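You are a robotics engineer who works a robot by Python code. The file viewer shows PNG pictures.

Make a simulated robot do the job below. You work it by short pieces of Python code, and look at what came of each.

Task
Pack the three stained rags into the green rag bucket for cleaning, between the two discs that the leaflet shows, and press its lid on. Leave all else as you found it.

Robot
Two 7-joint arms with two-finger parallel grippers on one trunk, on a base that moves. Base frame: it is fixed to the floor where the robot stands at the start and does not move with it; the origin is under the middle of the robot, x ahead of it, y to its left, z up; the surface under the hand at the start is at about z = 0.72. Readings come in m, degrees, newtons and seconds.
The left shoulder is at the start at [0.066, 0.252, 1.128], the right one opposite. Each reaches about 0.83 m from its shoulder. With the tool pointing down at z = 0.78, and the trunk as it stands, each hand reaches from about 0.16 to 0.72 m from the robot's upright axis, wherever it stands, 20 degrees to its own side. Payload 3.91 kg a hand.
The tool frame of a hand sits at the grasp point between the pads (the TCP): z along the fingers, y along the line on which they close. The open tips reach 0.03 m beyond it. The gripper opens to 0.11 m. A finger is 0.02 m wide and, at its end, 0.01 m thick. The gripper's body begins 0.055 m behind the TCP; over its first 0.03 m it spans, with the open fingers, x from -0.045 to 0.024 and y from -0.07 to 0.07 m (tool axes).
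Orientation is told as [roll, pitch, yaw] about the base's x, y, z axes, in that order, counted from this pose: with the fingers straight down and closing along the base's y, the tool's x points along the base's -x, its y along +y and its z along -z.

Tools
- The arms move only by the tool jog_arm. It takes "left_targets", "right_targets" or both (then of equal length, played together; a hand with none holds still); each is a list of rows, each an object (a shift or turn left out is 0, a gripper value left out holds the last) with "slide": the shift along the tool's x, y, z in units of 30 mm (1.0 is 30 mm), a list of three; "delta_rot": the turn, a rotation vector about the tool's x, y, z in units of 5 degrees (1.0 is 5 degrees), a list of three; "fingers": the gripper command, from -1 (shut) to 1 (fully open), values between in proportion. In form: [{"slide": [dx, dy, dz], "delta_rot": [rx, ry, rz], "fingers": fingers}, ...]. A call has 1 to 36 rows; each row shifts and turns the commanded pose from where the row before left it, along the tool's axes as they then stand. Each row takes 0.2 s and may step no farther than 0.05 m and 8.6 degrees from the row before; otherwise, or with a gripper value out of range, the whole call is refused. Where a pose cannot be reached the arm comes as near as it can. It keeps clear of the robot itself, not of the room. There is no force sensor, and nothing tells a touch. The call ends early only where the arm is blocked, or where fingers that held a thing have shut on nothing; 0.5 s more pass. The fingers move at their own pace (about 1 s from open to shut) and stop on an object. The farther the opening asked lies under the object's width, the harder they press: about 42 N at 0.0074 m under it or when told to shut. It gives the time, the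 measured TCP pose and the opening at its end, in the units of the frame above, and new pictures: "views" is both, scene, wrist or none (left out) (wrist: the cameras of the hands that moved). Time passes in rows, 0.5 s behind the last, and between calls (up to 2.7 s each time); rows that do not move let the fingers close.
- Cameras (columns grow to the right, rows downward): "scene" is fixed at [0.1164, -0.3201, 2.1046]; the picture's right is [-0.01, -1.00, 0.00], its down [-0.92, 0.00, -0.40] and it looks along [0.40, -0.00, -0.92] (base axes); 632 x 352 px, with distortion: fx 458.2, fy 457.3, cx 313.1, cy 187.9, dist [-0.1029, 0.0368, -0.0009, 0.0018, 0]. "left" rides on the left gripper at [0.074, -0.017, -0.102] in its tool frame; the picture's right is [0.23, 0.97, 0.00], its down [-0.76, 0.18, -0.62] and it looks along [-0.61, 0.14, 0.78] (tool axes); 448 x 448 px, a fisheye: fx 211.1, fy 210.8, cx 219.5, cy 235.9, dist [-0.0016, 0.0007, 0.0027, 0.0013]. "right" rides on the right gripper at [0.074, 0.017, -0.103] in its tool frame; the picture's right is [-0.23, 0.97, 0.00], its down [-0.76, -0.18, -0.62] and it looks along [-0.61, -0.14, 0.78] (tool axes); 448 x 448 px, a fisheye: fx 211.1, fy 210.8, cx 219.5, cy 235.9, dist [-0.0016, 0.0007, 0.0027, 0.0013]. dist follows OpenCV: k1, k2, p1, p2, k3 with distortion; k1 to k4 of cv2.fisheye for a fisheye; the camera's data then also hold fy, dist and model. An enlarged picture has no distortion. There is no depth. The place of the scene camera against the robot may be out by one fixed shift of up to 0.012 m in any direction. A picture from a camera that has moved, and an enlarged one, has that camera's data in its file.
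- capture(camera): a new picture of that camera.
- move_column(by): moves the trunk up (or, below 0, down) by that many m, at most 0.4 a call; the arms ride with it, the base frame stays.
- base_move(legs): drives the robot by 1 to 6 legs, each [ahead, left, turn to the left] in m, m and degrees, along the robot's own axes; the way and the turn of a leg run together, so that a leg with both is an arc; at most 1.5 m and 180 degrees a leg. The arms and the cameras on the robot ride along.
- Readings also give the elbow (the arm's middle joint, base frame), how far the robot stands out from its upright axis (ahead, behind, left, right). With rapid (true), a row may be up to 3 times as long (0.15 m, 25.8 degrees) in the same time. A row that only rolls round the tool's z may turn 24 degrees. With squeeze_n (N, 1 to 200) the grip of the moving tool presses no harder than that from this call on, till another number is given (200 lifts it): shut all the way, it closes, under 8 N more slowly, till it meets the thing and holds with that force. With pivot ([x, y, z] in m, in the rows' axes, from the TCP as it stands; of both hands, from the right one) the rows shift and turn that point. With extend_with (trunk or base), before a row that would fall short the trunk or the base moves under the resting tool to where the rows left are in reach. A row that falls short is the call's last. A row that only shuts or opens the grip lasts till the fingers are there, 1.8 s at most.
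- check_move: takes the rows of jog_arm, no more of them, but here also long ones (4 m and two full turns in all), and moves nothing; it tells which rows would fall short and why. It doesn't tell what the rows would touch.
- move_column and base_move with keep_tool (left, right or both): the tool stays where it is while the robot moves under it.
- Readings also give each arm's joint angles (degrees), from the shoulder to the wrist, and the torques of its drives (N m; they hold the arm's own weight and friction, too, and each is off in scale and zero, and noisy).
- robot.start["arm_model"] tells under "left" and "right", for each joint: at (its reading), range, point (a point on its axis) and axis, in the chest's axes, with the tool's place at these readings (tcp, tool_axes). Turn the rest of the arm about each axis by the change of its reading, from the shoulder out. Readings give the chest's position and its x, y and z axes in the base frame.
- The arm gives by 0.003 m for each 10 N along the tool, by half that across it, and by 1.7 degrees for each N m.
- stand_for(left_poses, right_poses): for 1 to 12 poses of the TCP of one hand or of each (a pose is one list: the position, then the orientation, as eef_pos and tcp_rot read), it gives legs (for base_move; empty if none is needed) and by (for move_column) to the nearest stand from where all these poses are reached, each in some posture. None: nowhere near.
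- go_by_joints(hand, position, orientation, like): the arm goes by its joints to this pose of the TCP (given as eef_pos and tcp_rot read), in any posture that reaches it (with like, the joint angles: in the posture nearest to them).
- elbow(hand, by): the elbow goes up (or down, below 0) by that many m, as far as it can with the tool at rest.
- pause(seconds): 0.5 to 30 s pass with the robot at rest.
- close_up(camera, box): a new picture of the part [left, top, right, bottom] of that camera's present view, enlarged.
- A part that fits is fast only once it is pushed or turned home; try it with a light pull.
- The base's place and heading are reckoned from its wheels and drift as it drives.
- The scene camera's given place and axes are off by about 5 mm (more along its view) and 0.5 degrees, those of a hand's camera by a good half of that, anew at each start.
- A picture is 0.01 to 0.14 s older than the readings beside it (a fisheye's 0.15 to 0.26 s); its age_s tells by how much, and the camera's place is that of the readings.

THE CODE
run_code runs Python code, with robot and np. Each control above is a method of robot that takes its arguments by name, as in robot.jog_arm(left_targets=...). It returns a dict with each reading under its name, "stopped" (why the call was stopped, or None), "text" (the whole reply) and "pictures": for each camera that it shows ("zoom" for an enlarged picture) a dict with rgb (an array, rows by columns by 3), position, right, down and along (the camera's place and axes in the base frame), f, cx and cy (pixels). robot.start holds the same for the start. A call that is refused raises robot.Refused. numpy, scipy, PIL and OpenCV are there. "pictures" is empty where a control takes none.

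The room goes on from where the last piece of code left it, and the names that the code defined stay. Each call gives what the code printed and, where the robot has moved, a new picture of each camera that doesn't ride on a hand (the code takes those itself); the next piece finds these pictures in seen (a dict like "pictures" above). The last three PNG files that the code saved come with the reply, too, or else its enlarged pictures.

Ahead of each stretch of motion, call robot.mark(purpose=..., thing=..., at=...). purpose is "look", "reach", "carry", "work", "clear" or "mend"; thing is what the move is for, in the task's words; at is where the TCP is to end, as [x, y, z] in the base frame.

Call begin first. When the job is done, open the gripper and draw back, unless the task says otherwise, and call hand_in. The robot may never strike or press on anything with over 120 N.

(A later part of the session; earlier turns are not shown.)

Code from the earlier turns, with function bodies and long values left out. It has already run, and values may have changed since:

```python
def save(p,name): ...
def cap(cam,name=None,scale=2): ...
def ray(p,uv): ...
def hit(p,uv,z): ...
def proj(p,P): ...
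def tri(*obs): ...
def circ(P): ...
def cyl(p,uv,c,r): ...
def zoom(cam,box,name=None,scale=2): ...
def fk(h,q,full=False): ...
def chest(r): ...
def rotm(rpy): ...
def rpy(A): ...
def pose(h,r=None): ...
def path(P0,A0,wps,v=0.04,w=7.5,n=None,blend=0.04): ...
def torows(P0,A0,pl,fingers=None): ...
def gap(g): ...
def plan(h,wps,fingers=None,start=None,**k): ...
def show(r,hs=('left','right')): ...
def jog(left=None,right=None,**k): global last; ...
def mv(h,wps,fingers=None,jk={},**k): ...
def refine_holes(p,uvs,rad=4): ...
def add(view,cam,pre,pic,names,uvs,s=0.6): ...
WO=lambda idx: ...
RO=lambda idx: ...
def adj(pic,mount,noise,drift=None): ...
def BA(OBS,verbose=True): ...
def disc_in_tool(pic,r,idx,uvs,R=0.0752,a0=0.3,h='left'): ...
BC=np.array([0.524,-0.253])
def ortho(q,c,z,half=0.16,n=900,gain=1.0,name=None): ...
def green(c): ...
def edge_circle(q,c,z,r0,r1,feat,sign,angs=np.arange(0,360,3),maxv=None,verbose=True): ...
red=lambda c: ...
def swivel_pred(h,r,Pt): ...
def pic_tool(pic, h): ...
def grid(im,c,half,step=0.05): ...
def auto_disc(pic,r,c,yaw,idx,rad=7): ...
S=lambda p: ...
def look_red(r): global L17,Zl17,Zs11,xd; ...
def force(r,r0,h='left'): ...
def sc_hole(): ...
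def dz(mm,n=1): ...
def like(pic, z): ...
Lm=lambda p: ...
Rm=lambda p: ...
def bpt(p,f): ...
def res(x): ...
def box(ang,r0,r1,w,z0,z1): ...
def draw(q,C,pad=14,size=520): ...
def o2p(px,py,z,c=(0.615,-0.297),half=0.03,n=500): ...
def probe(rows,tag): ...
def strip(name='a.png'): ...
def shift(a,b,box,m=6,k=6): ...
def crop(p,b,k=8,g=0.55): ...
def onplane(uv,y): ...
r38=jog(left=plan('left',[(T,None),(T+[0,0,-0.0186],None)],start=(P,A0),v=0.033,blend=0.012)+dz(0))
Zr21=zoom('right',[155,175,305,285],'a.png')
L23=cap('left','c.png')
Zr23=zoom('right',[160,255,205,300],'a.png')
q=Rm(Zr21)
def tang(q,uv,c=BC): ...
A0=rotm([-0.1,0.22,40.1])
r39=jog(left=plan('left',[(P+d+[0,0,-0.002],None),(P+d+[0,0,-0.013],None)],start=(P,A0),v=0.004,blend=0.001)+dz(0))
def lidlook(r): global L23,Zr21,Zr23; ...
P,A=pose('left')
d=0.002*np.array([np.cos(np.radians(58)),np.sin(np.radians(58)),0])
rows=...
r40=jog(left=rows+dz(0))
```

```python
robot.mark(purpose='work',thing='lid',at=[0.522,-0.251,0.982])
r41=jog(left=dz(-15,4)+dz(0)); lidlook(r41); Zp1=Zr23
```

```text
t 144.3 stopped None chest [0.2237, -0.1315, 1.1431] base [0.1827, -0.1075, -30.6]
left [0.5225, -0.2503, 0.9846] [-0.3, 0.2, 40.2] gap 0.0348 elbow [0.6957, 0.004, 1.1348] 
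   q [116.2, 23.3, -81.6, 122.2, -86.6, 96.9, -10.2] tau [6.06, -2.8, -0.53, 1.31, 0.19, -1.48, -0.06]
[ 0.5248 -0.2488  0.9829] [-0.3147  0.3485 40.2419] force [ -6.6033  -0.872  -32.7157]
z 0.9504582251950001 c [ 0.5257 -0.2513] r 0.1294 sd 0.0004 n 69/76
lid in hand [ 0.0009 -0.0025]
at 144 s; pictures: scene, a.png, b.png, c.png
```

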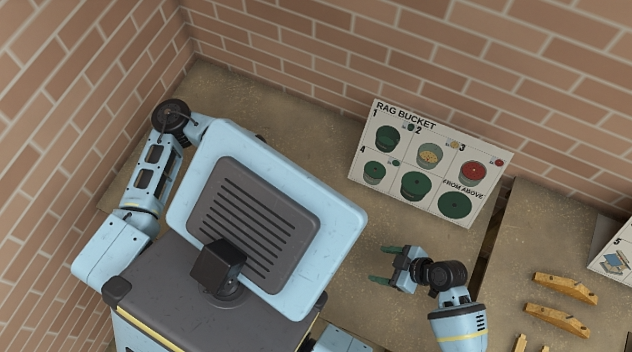

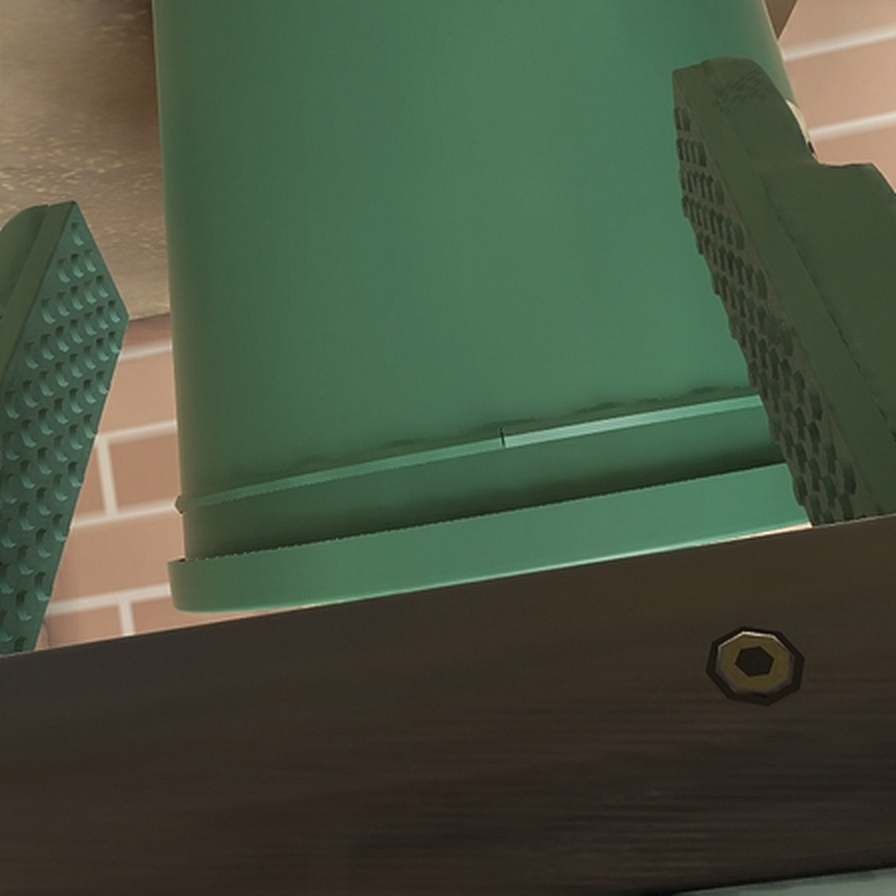

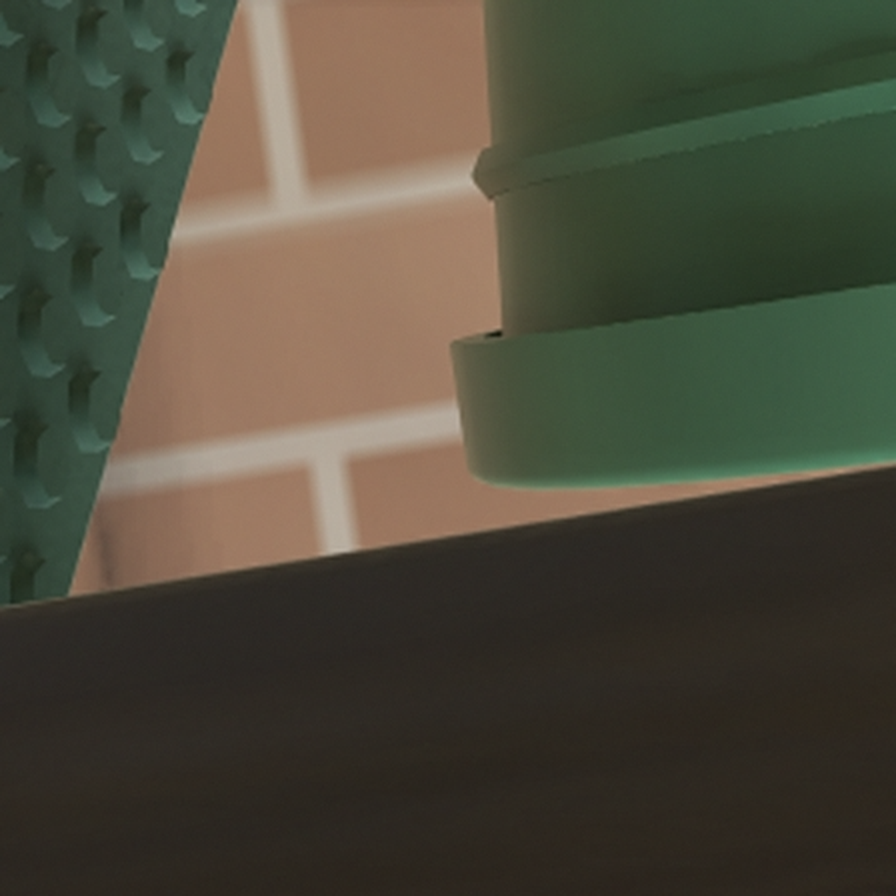

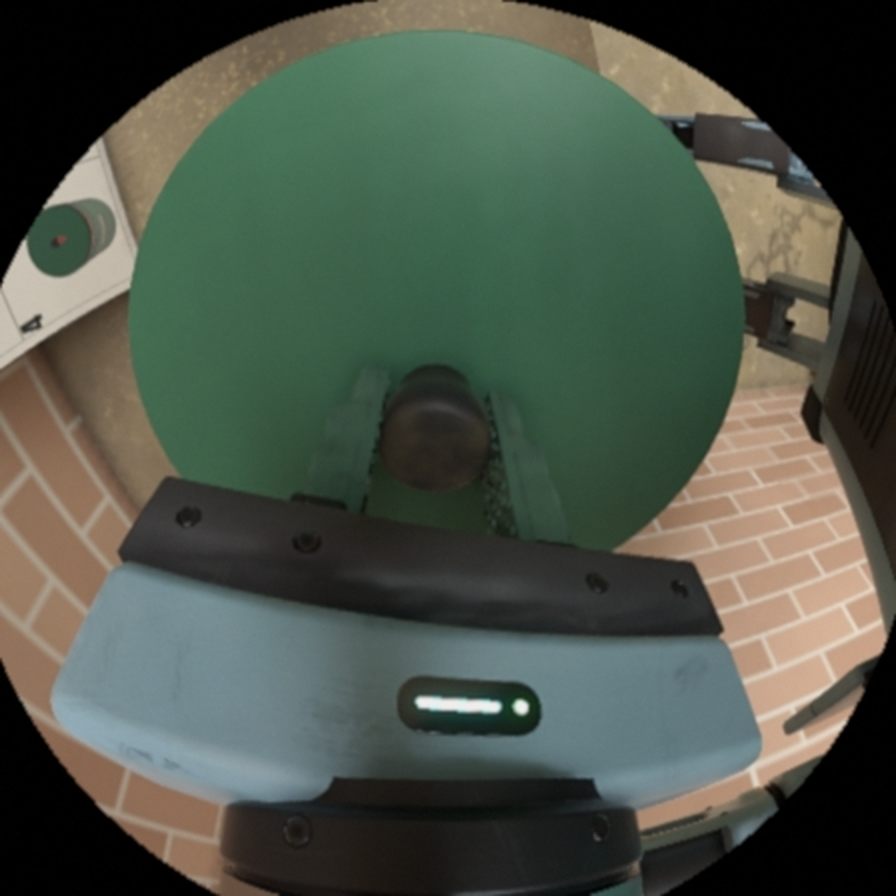

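```python
def lidgap():
    z=zoom('right',[160,255,205,300]); a=shift(Zp1,z,(225,60,280,115),m=14); b=shift(Zp1,z,(215,160,290,246),m=14); print('   ring',a,'lid',b,'rise mm',(b[1]-a[1])/4.15); return z
r42=jog(left=dz(-6,2)+dz(0)); print(force(r42,r38)); lidgap()
r43=jog(left=dz(19,4)+dz(0)); f=force(r43,r38); print(f); lidgap()
step=float(np.clip(-f[2]/2.3+1.3,1.0,3.5)); print(step)
r44=jog(left=dz(step,1)+dz(0)); print(force(r44,r38)); lidgap(); lidlook(r44)
```

```text
t 145.0 stopped None chest [0.2234, -0.131, 1.1431] base [0.1827, -0.1075, -30.6]
left [0.5224, -0.2503, 0.9846] [-0.4, 0.1, 40.3] gap 0.0348 elbow [0.6931, 0.0055, 1.1348] 
   q [116.1, 23.3, -81.6, 122.1, -86.7, 97.0, -10.2] tau [1.82, -4.48, -4.53, 1.17, -0.07, -2.03, 0.05]
[ -8.7457  -5.4959 -47.5647]
   ring [-3.67  0.17] lid [-3.67  0.5 ] rise mm 0.07951807228915661
t 146.1 stopped None chest [0.2261, -0.1326, 1.1418] base [0.1826, -0.1076, -30.6]
left [0.5224, -0.2503, 0.9846] [-0.4, 0.1, 40.3] gap 0.0348 elbow [0.6946, 0.0027, 1.1324] 
   q [116.3, 23.3, -81.5, 122.5, -86.5, 97.1, -9.9] tau [15.65, -1.87, 9.68, -0.3, 0.05, -0.81, -0.11]
[-3.469  -0.8644 -0.5019]
   ring [ 1.33 -0.33] lid [ 1.33 -0.5 ] rise mm -0.04096385542168674
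1.5182163744071062
t 146.6 stopped None chest [0.2261, -0.1327, 1.142] base [0.1826, -0.1076, -30.6]
left [0.5223, -0.2505, 0.9846] [-0.4, 0.1, 40.3] gap 0.0348 elbow [0.693, 0.002, 1.1354] 
   q [116.3, 23.3, -81.5, 122.5, -86.6, 97.1, -9.8] tau [18.05, -1.69, 10.96, -0.52, 0.0, -0.57, -0.13]
[-2.5093 -0.1517  5.6839]
   ring [ 3.17 -1.67] lid [ 3.17 -1.83] rise mm -0.03855421686746991
[ 0.5245 -0.2492  0.9829] [-0.3653  0.261  40.2644] force [-2.5093 -0.1517  5.6839]
z 0.9504558223449999 c [ 0.5254 -0.2514] r 0.1296 sd 0.0004 n 69/77
lid in hand [ 0.0009 -0.0022]
at 147 s; pictures: scene, a.png, b.png, c.png
```

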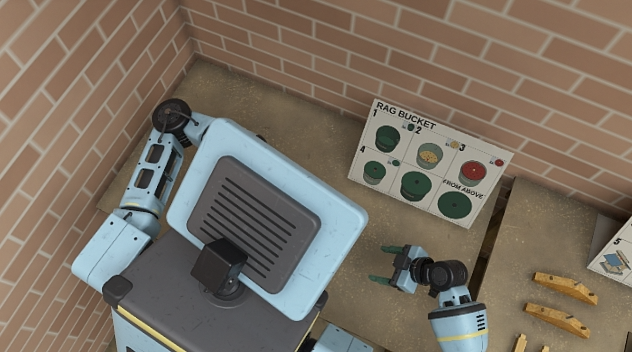

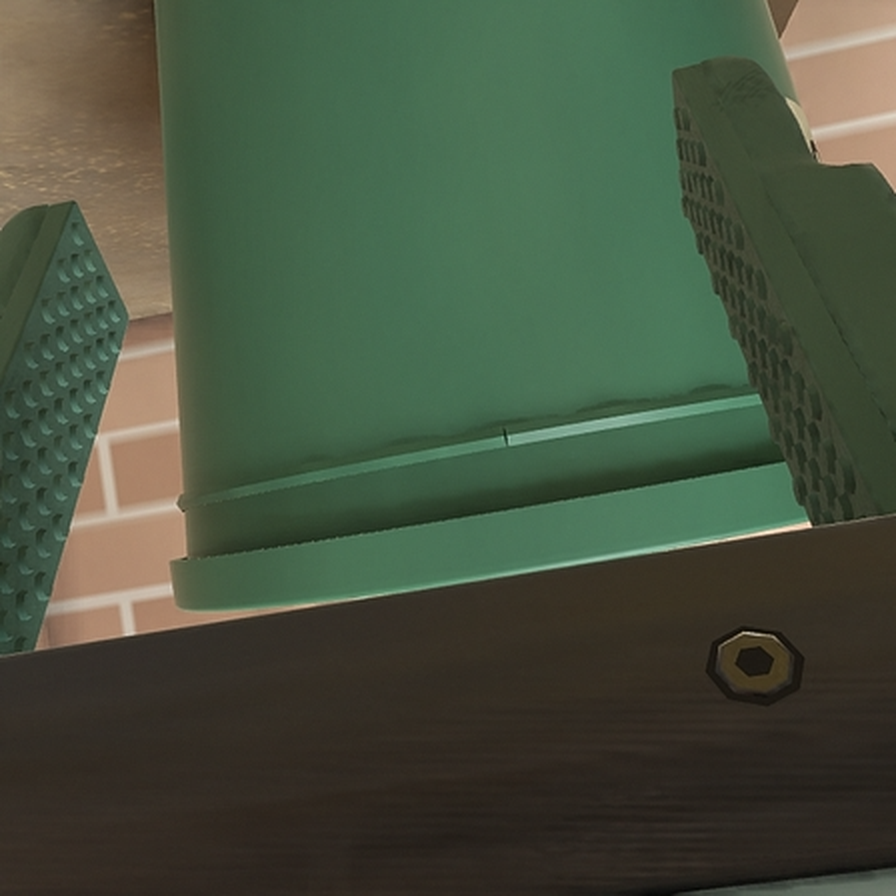

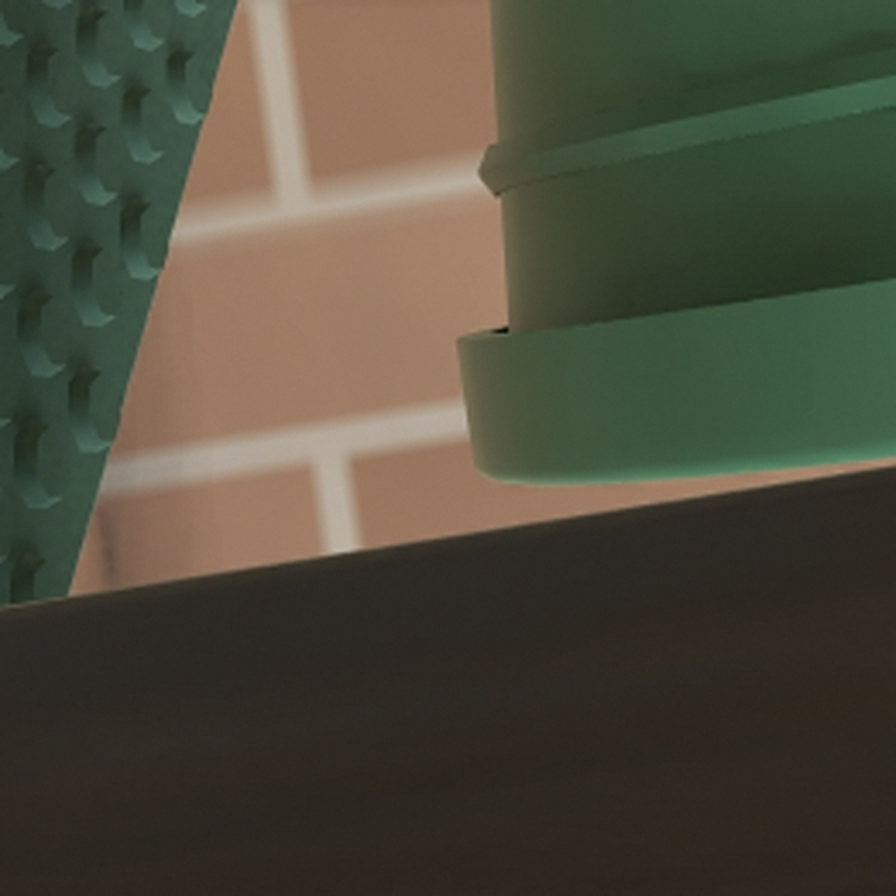

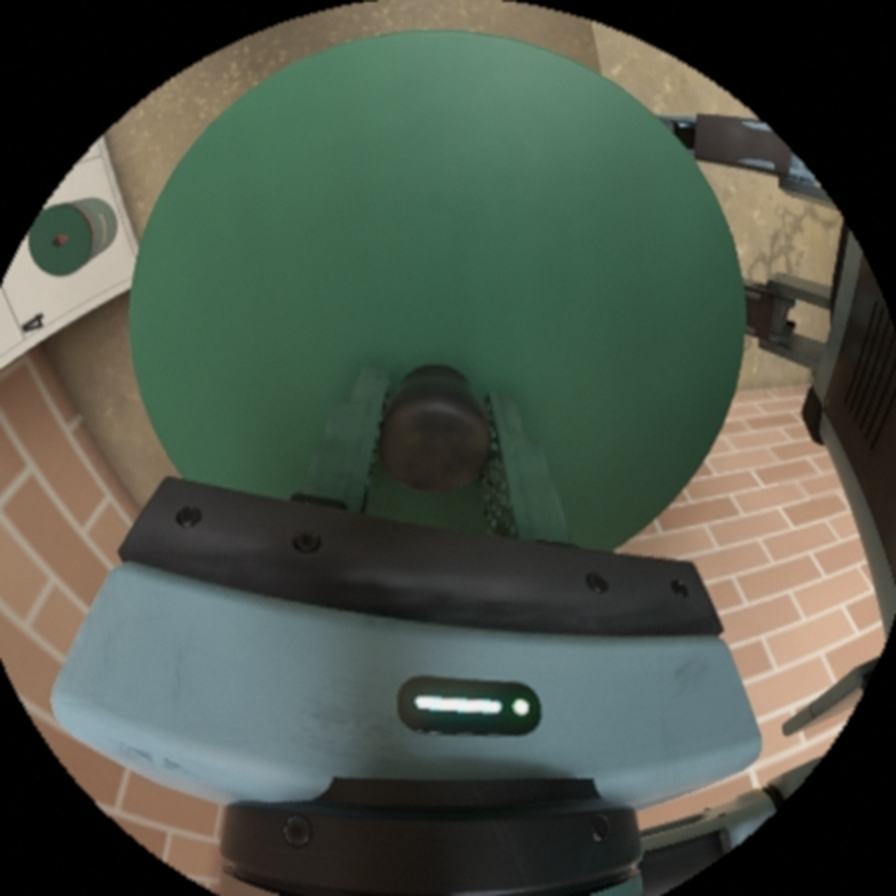

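```python
robot.mark(purpose='clear',thing='lid',at=[0.64,-0.06,1.07])
P,A=pose('left')
rows=dz(-2,1)+[{'fingers':1}]+plan('left',[(P+[0,0,0.08],None),([0.64,-0.06,1.07],[0,0,10])],v=0.035,blend=0.025)
c=robot.check_move(left_targets=rows); print(c['text'])
if 'every row' in c['text']:
    r45=jog(left=rows+dz(0)); lidgap()
    cap('right','a.png'); zoom('right',[155,195,305,305],'b.png'); cap('left','c.png')
```

```text
every row is in reach
t 150.3 stopped None chest [0.2259, -0.1329, 1.1413] base [0.1826, -0.1075, -30.6]
left [0.6397, -0.0602, 1.0682] [0.0, 0.4, 9.9] gap 0.1102 elbow [0.6596, 0.2308, 1.1639] 
   q [123.7, 63.5, -71.7, 129.3, -71.5, 106.3, -70.5] tau [12.37, -1.2, 7.84, -1.88, -0.02, 0.02, -0.13]
   ring [ 6.17 -0.67] lid [ 6.33 -0.67] rise mm 0.0
at 150 s; pictures: scene, a.png, b.png, c.png
```

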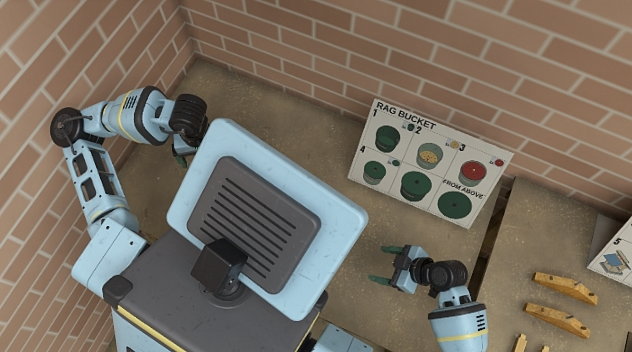

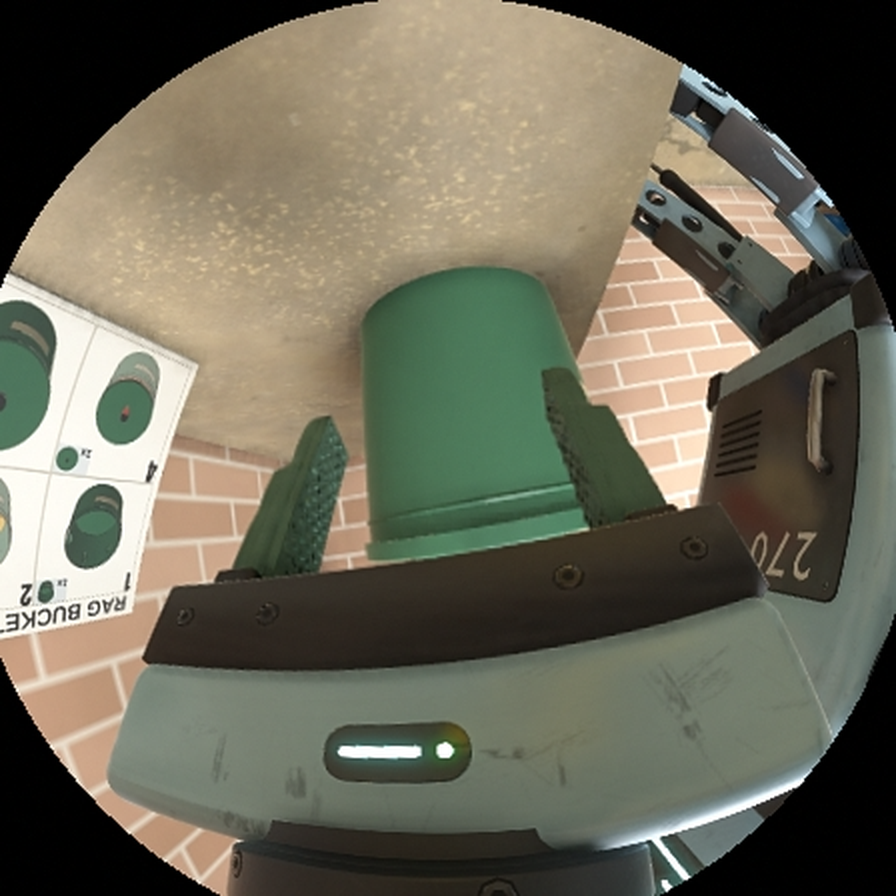

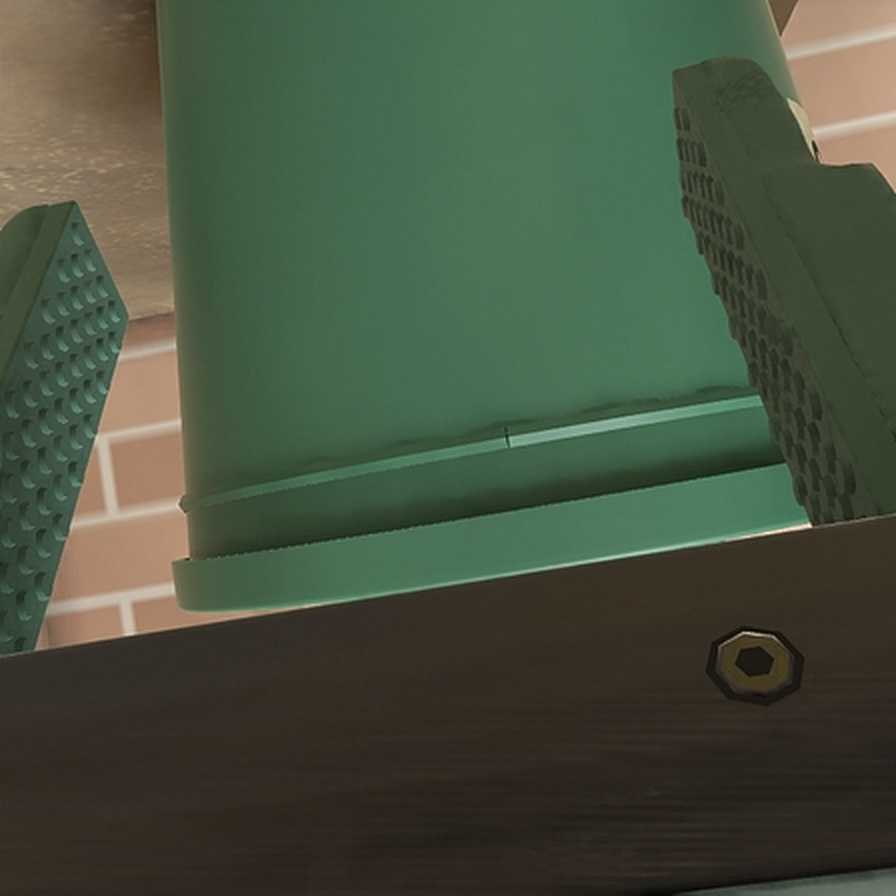

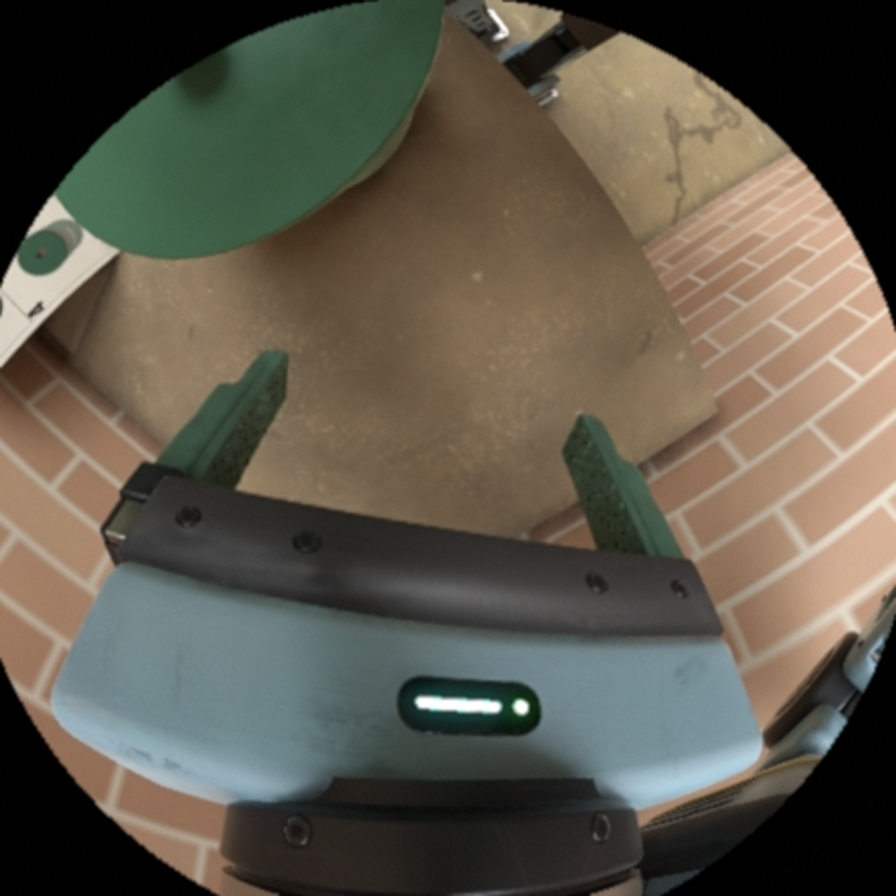

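Request:
hand_in()

```text
Handed in.
```

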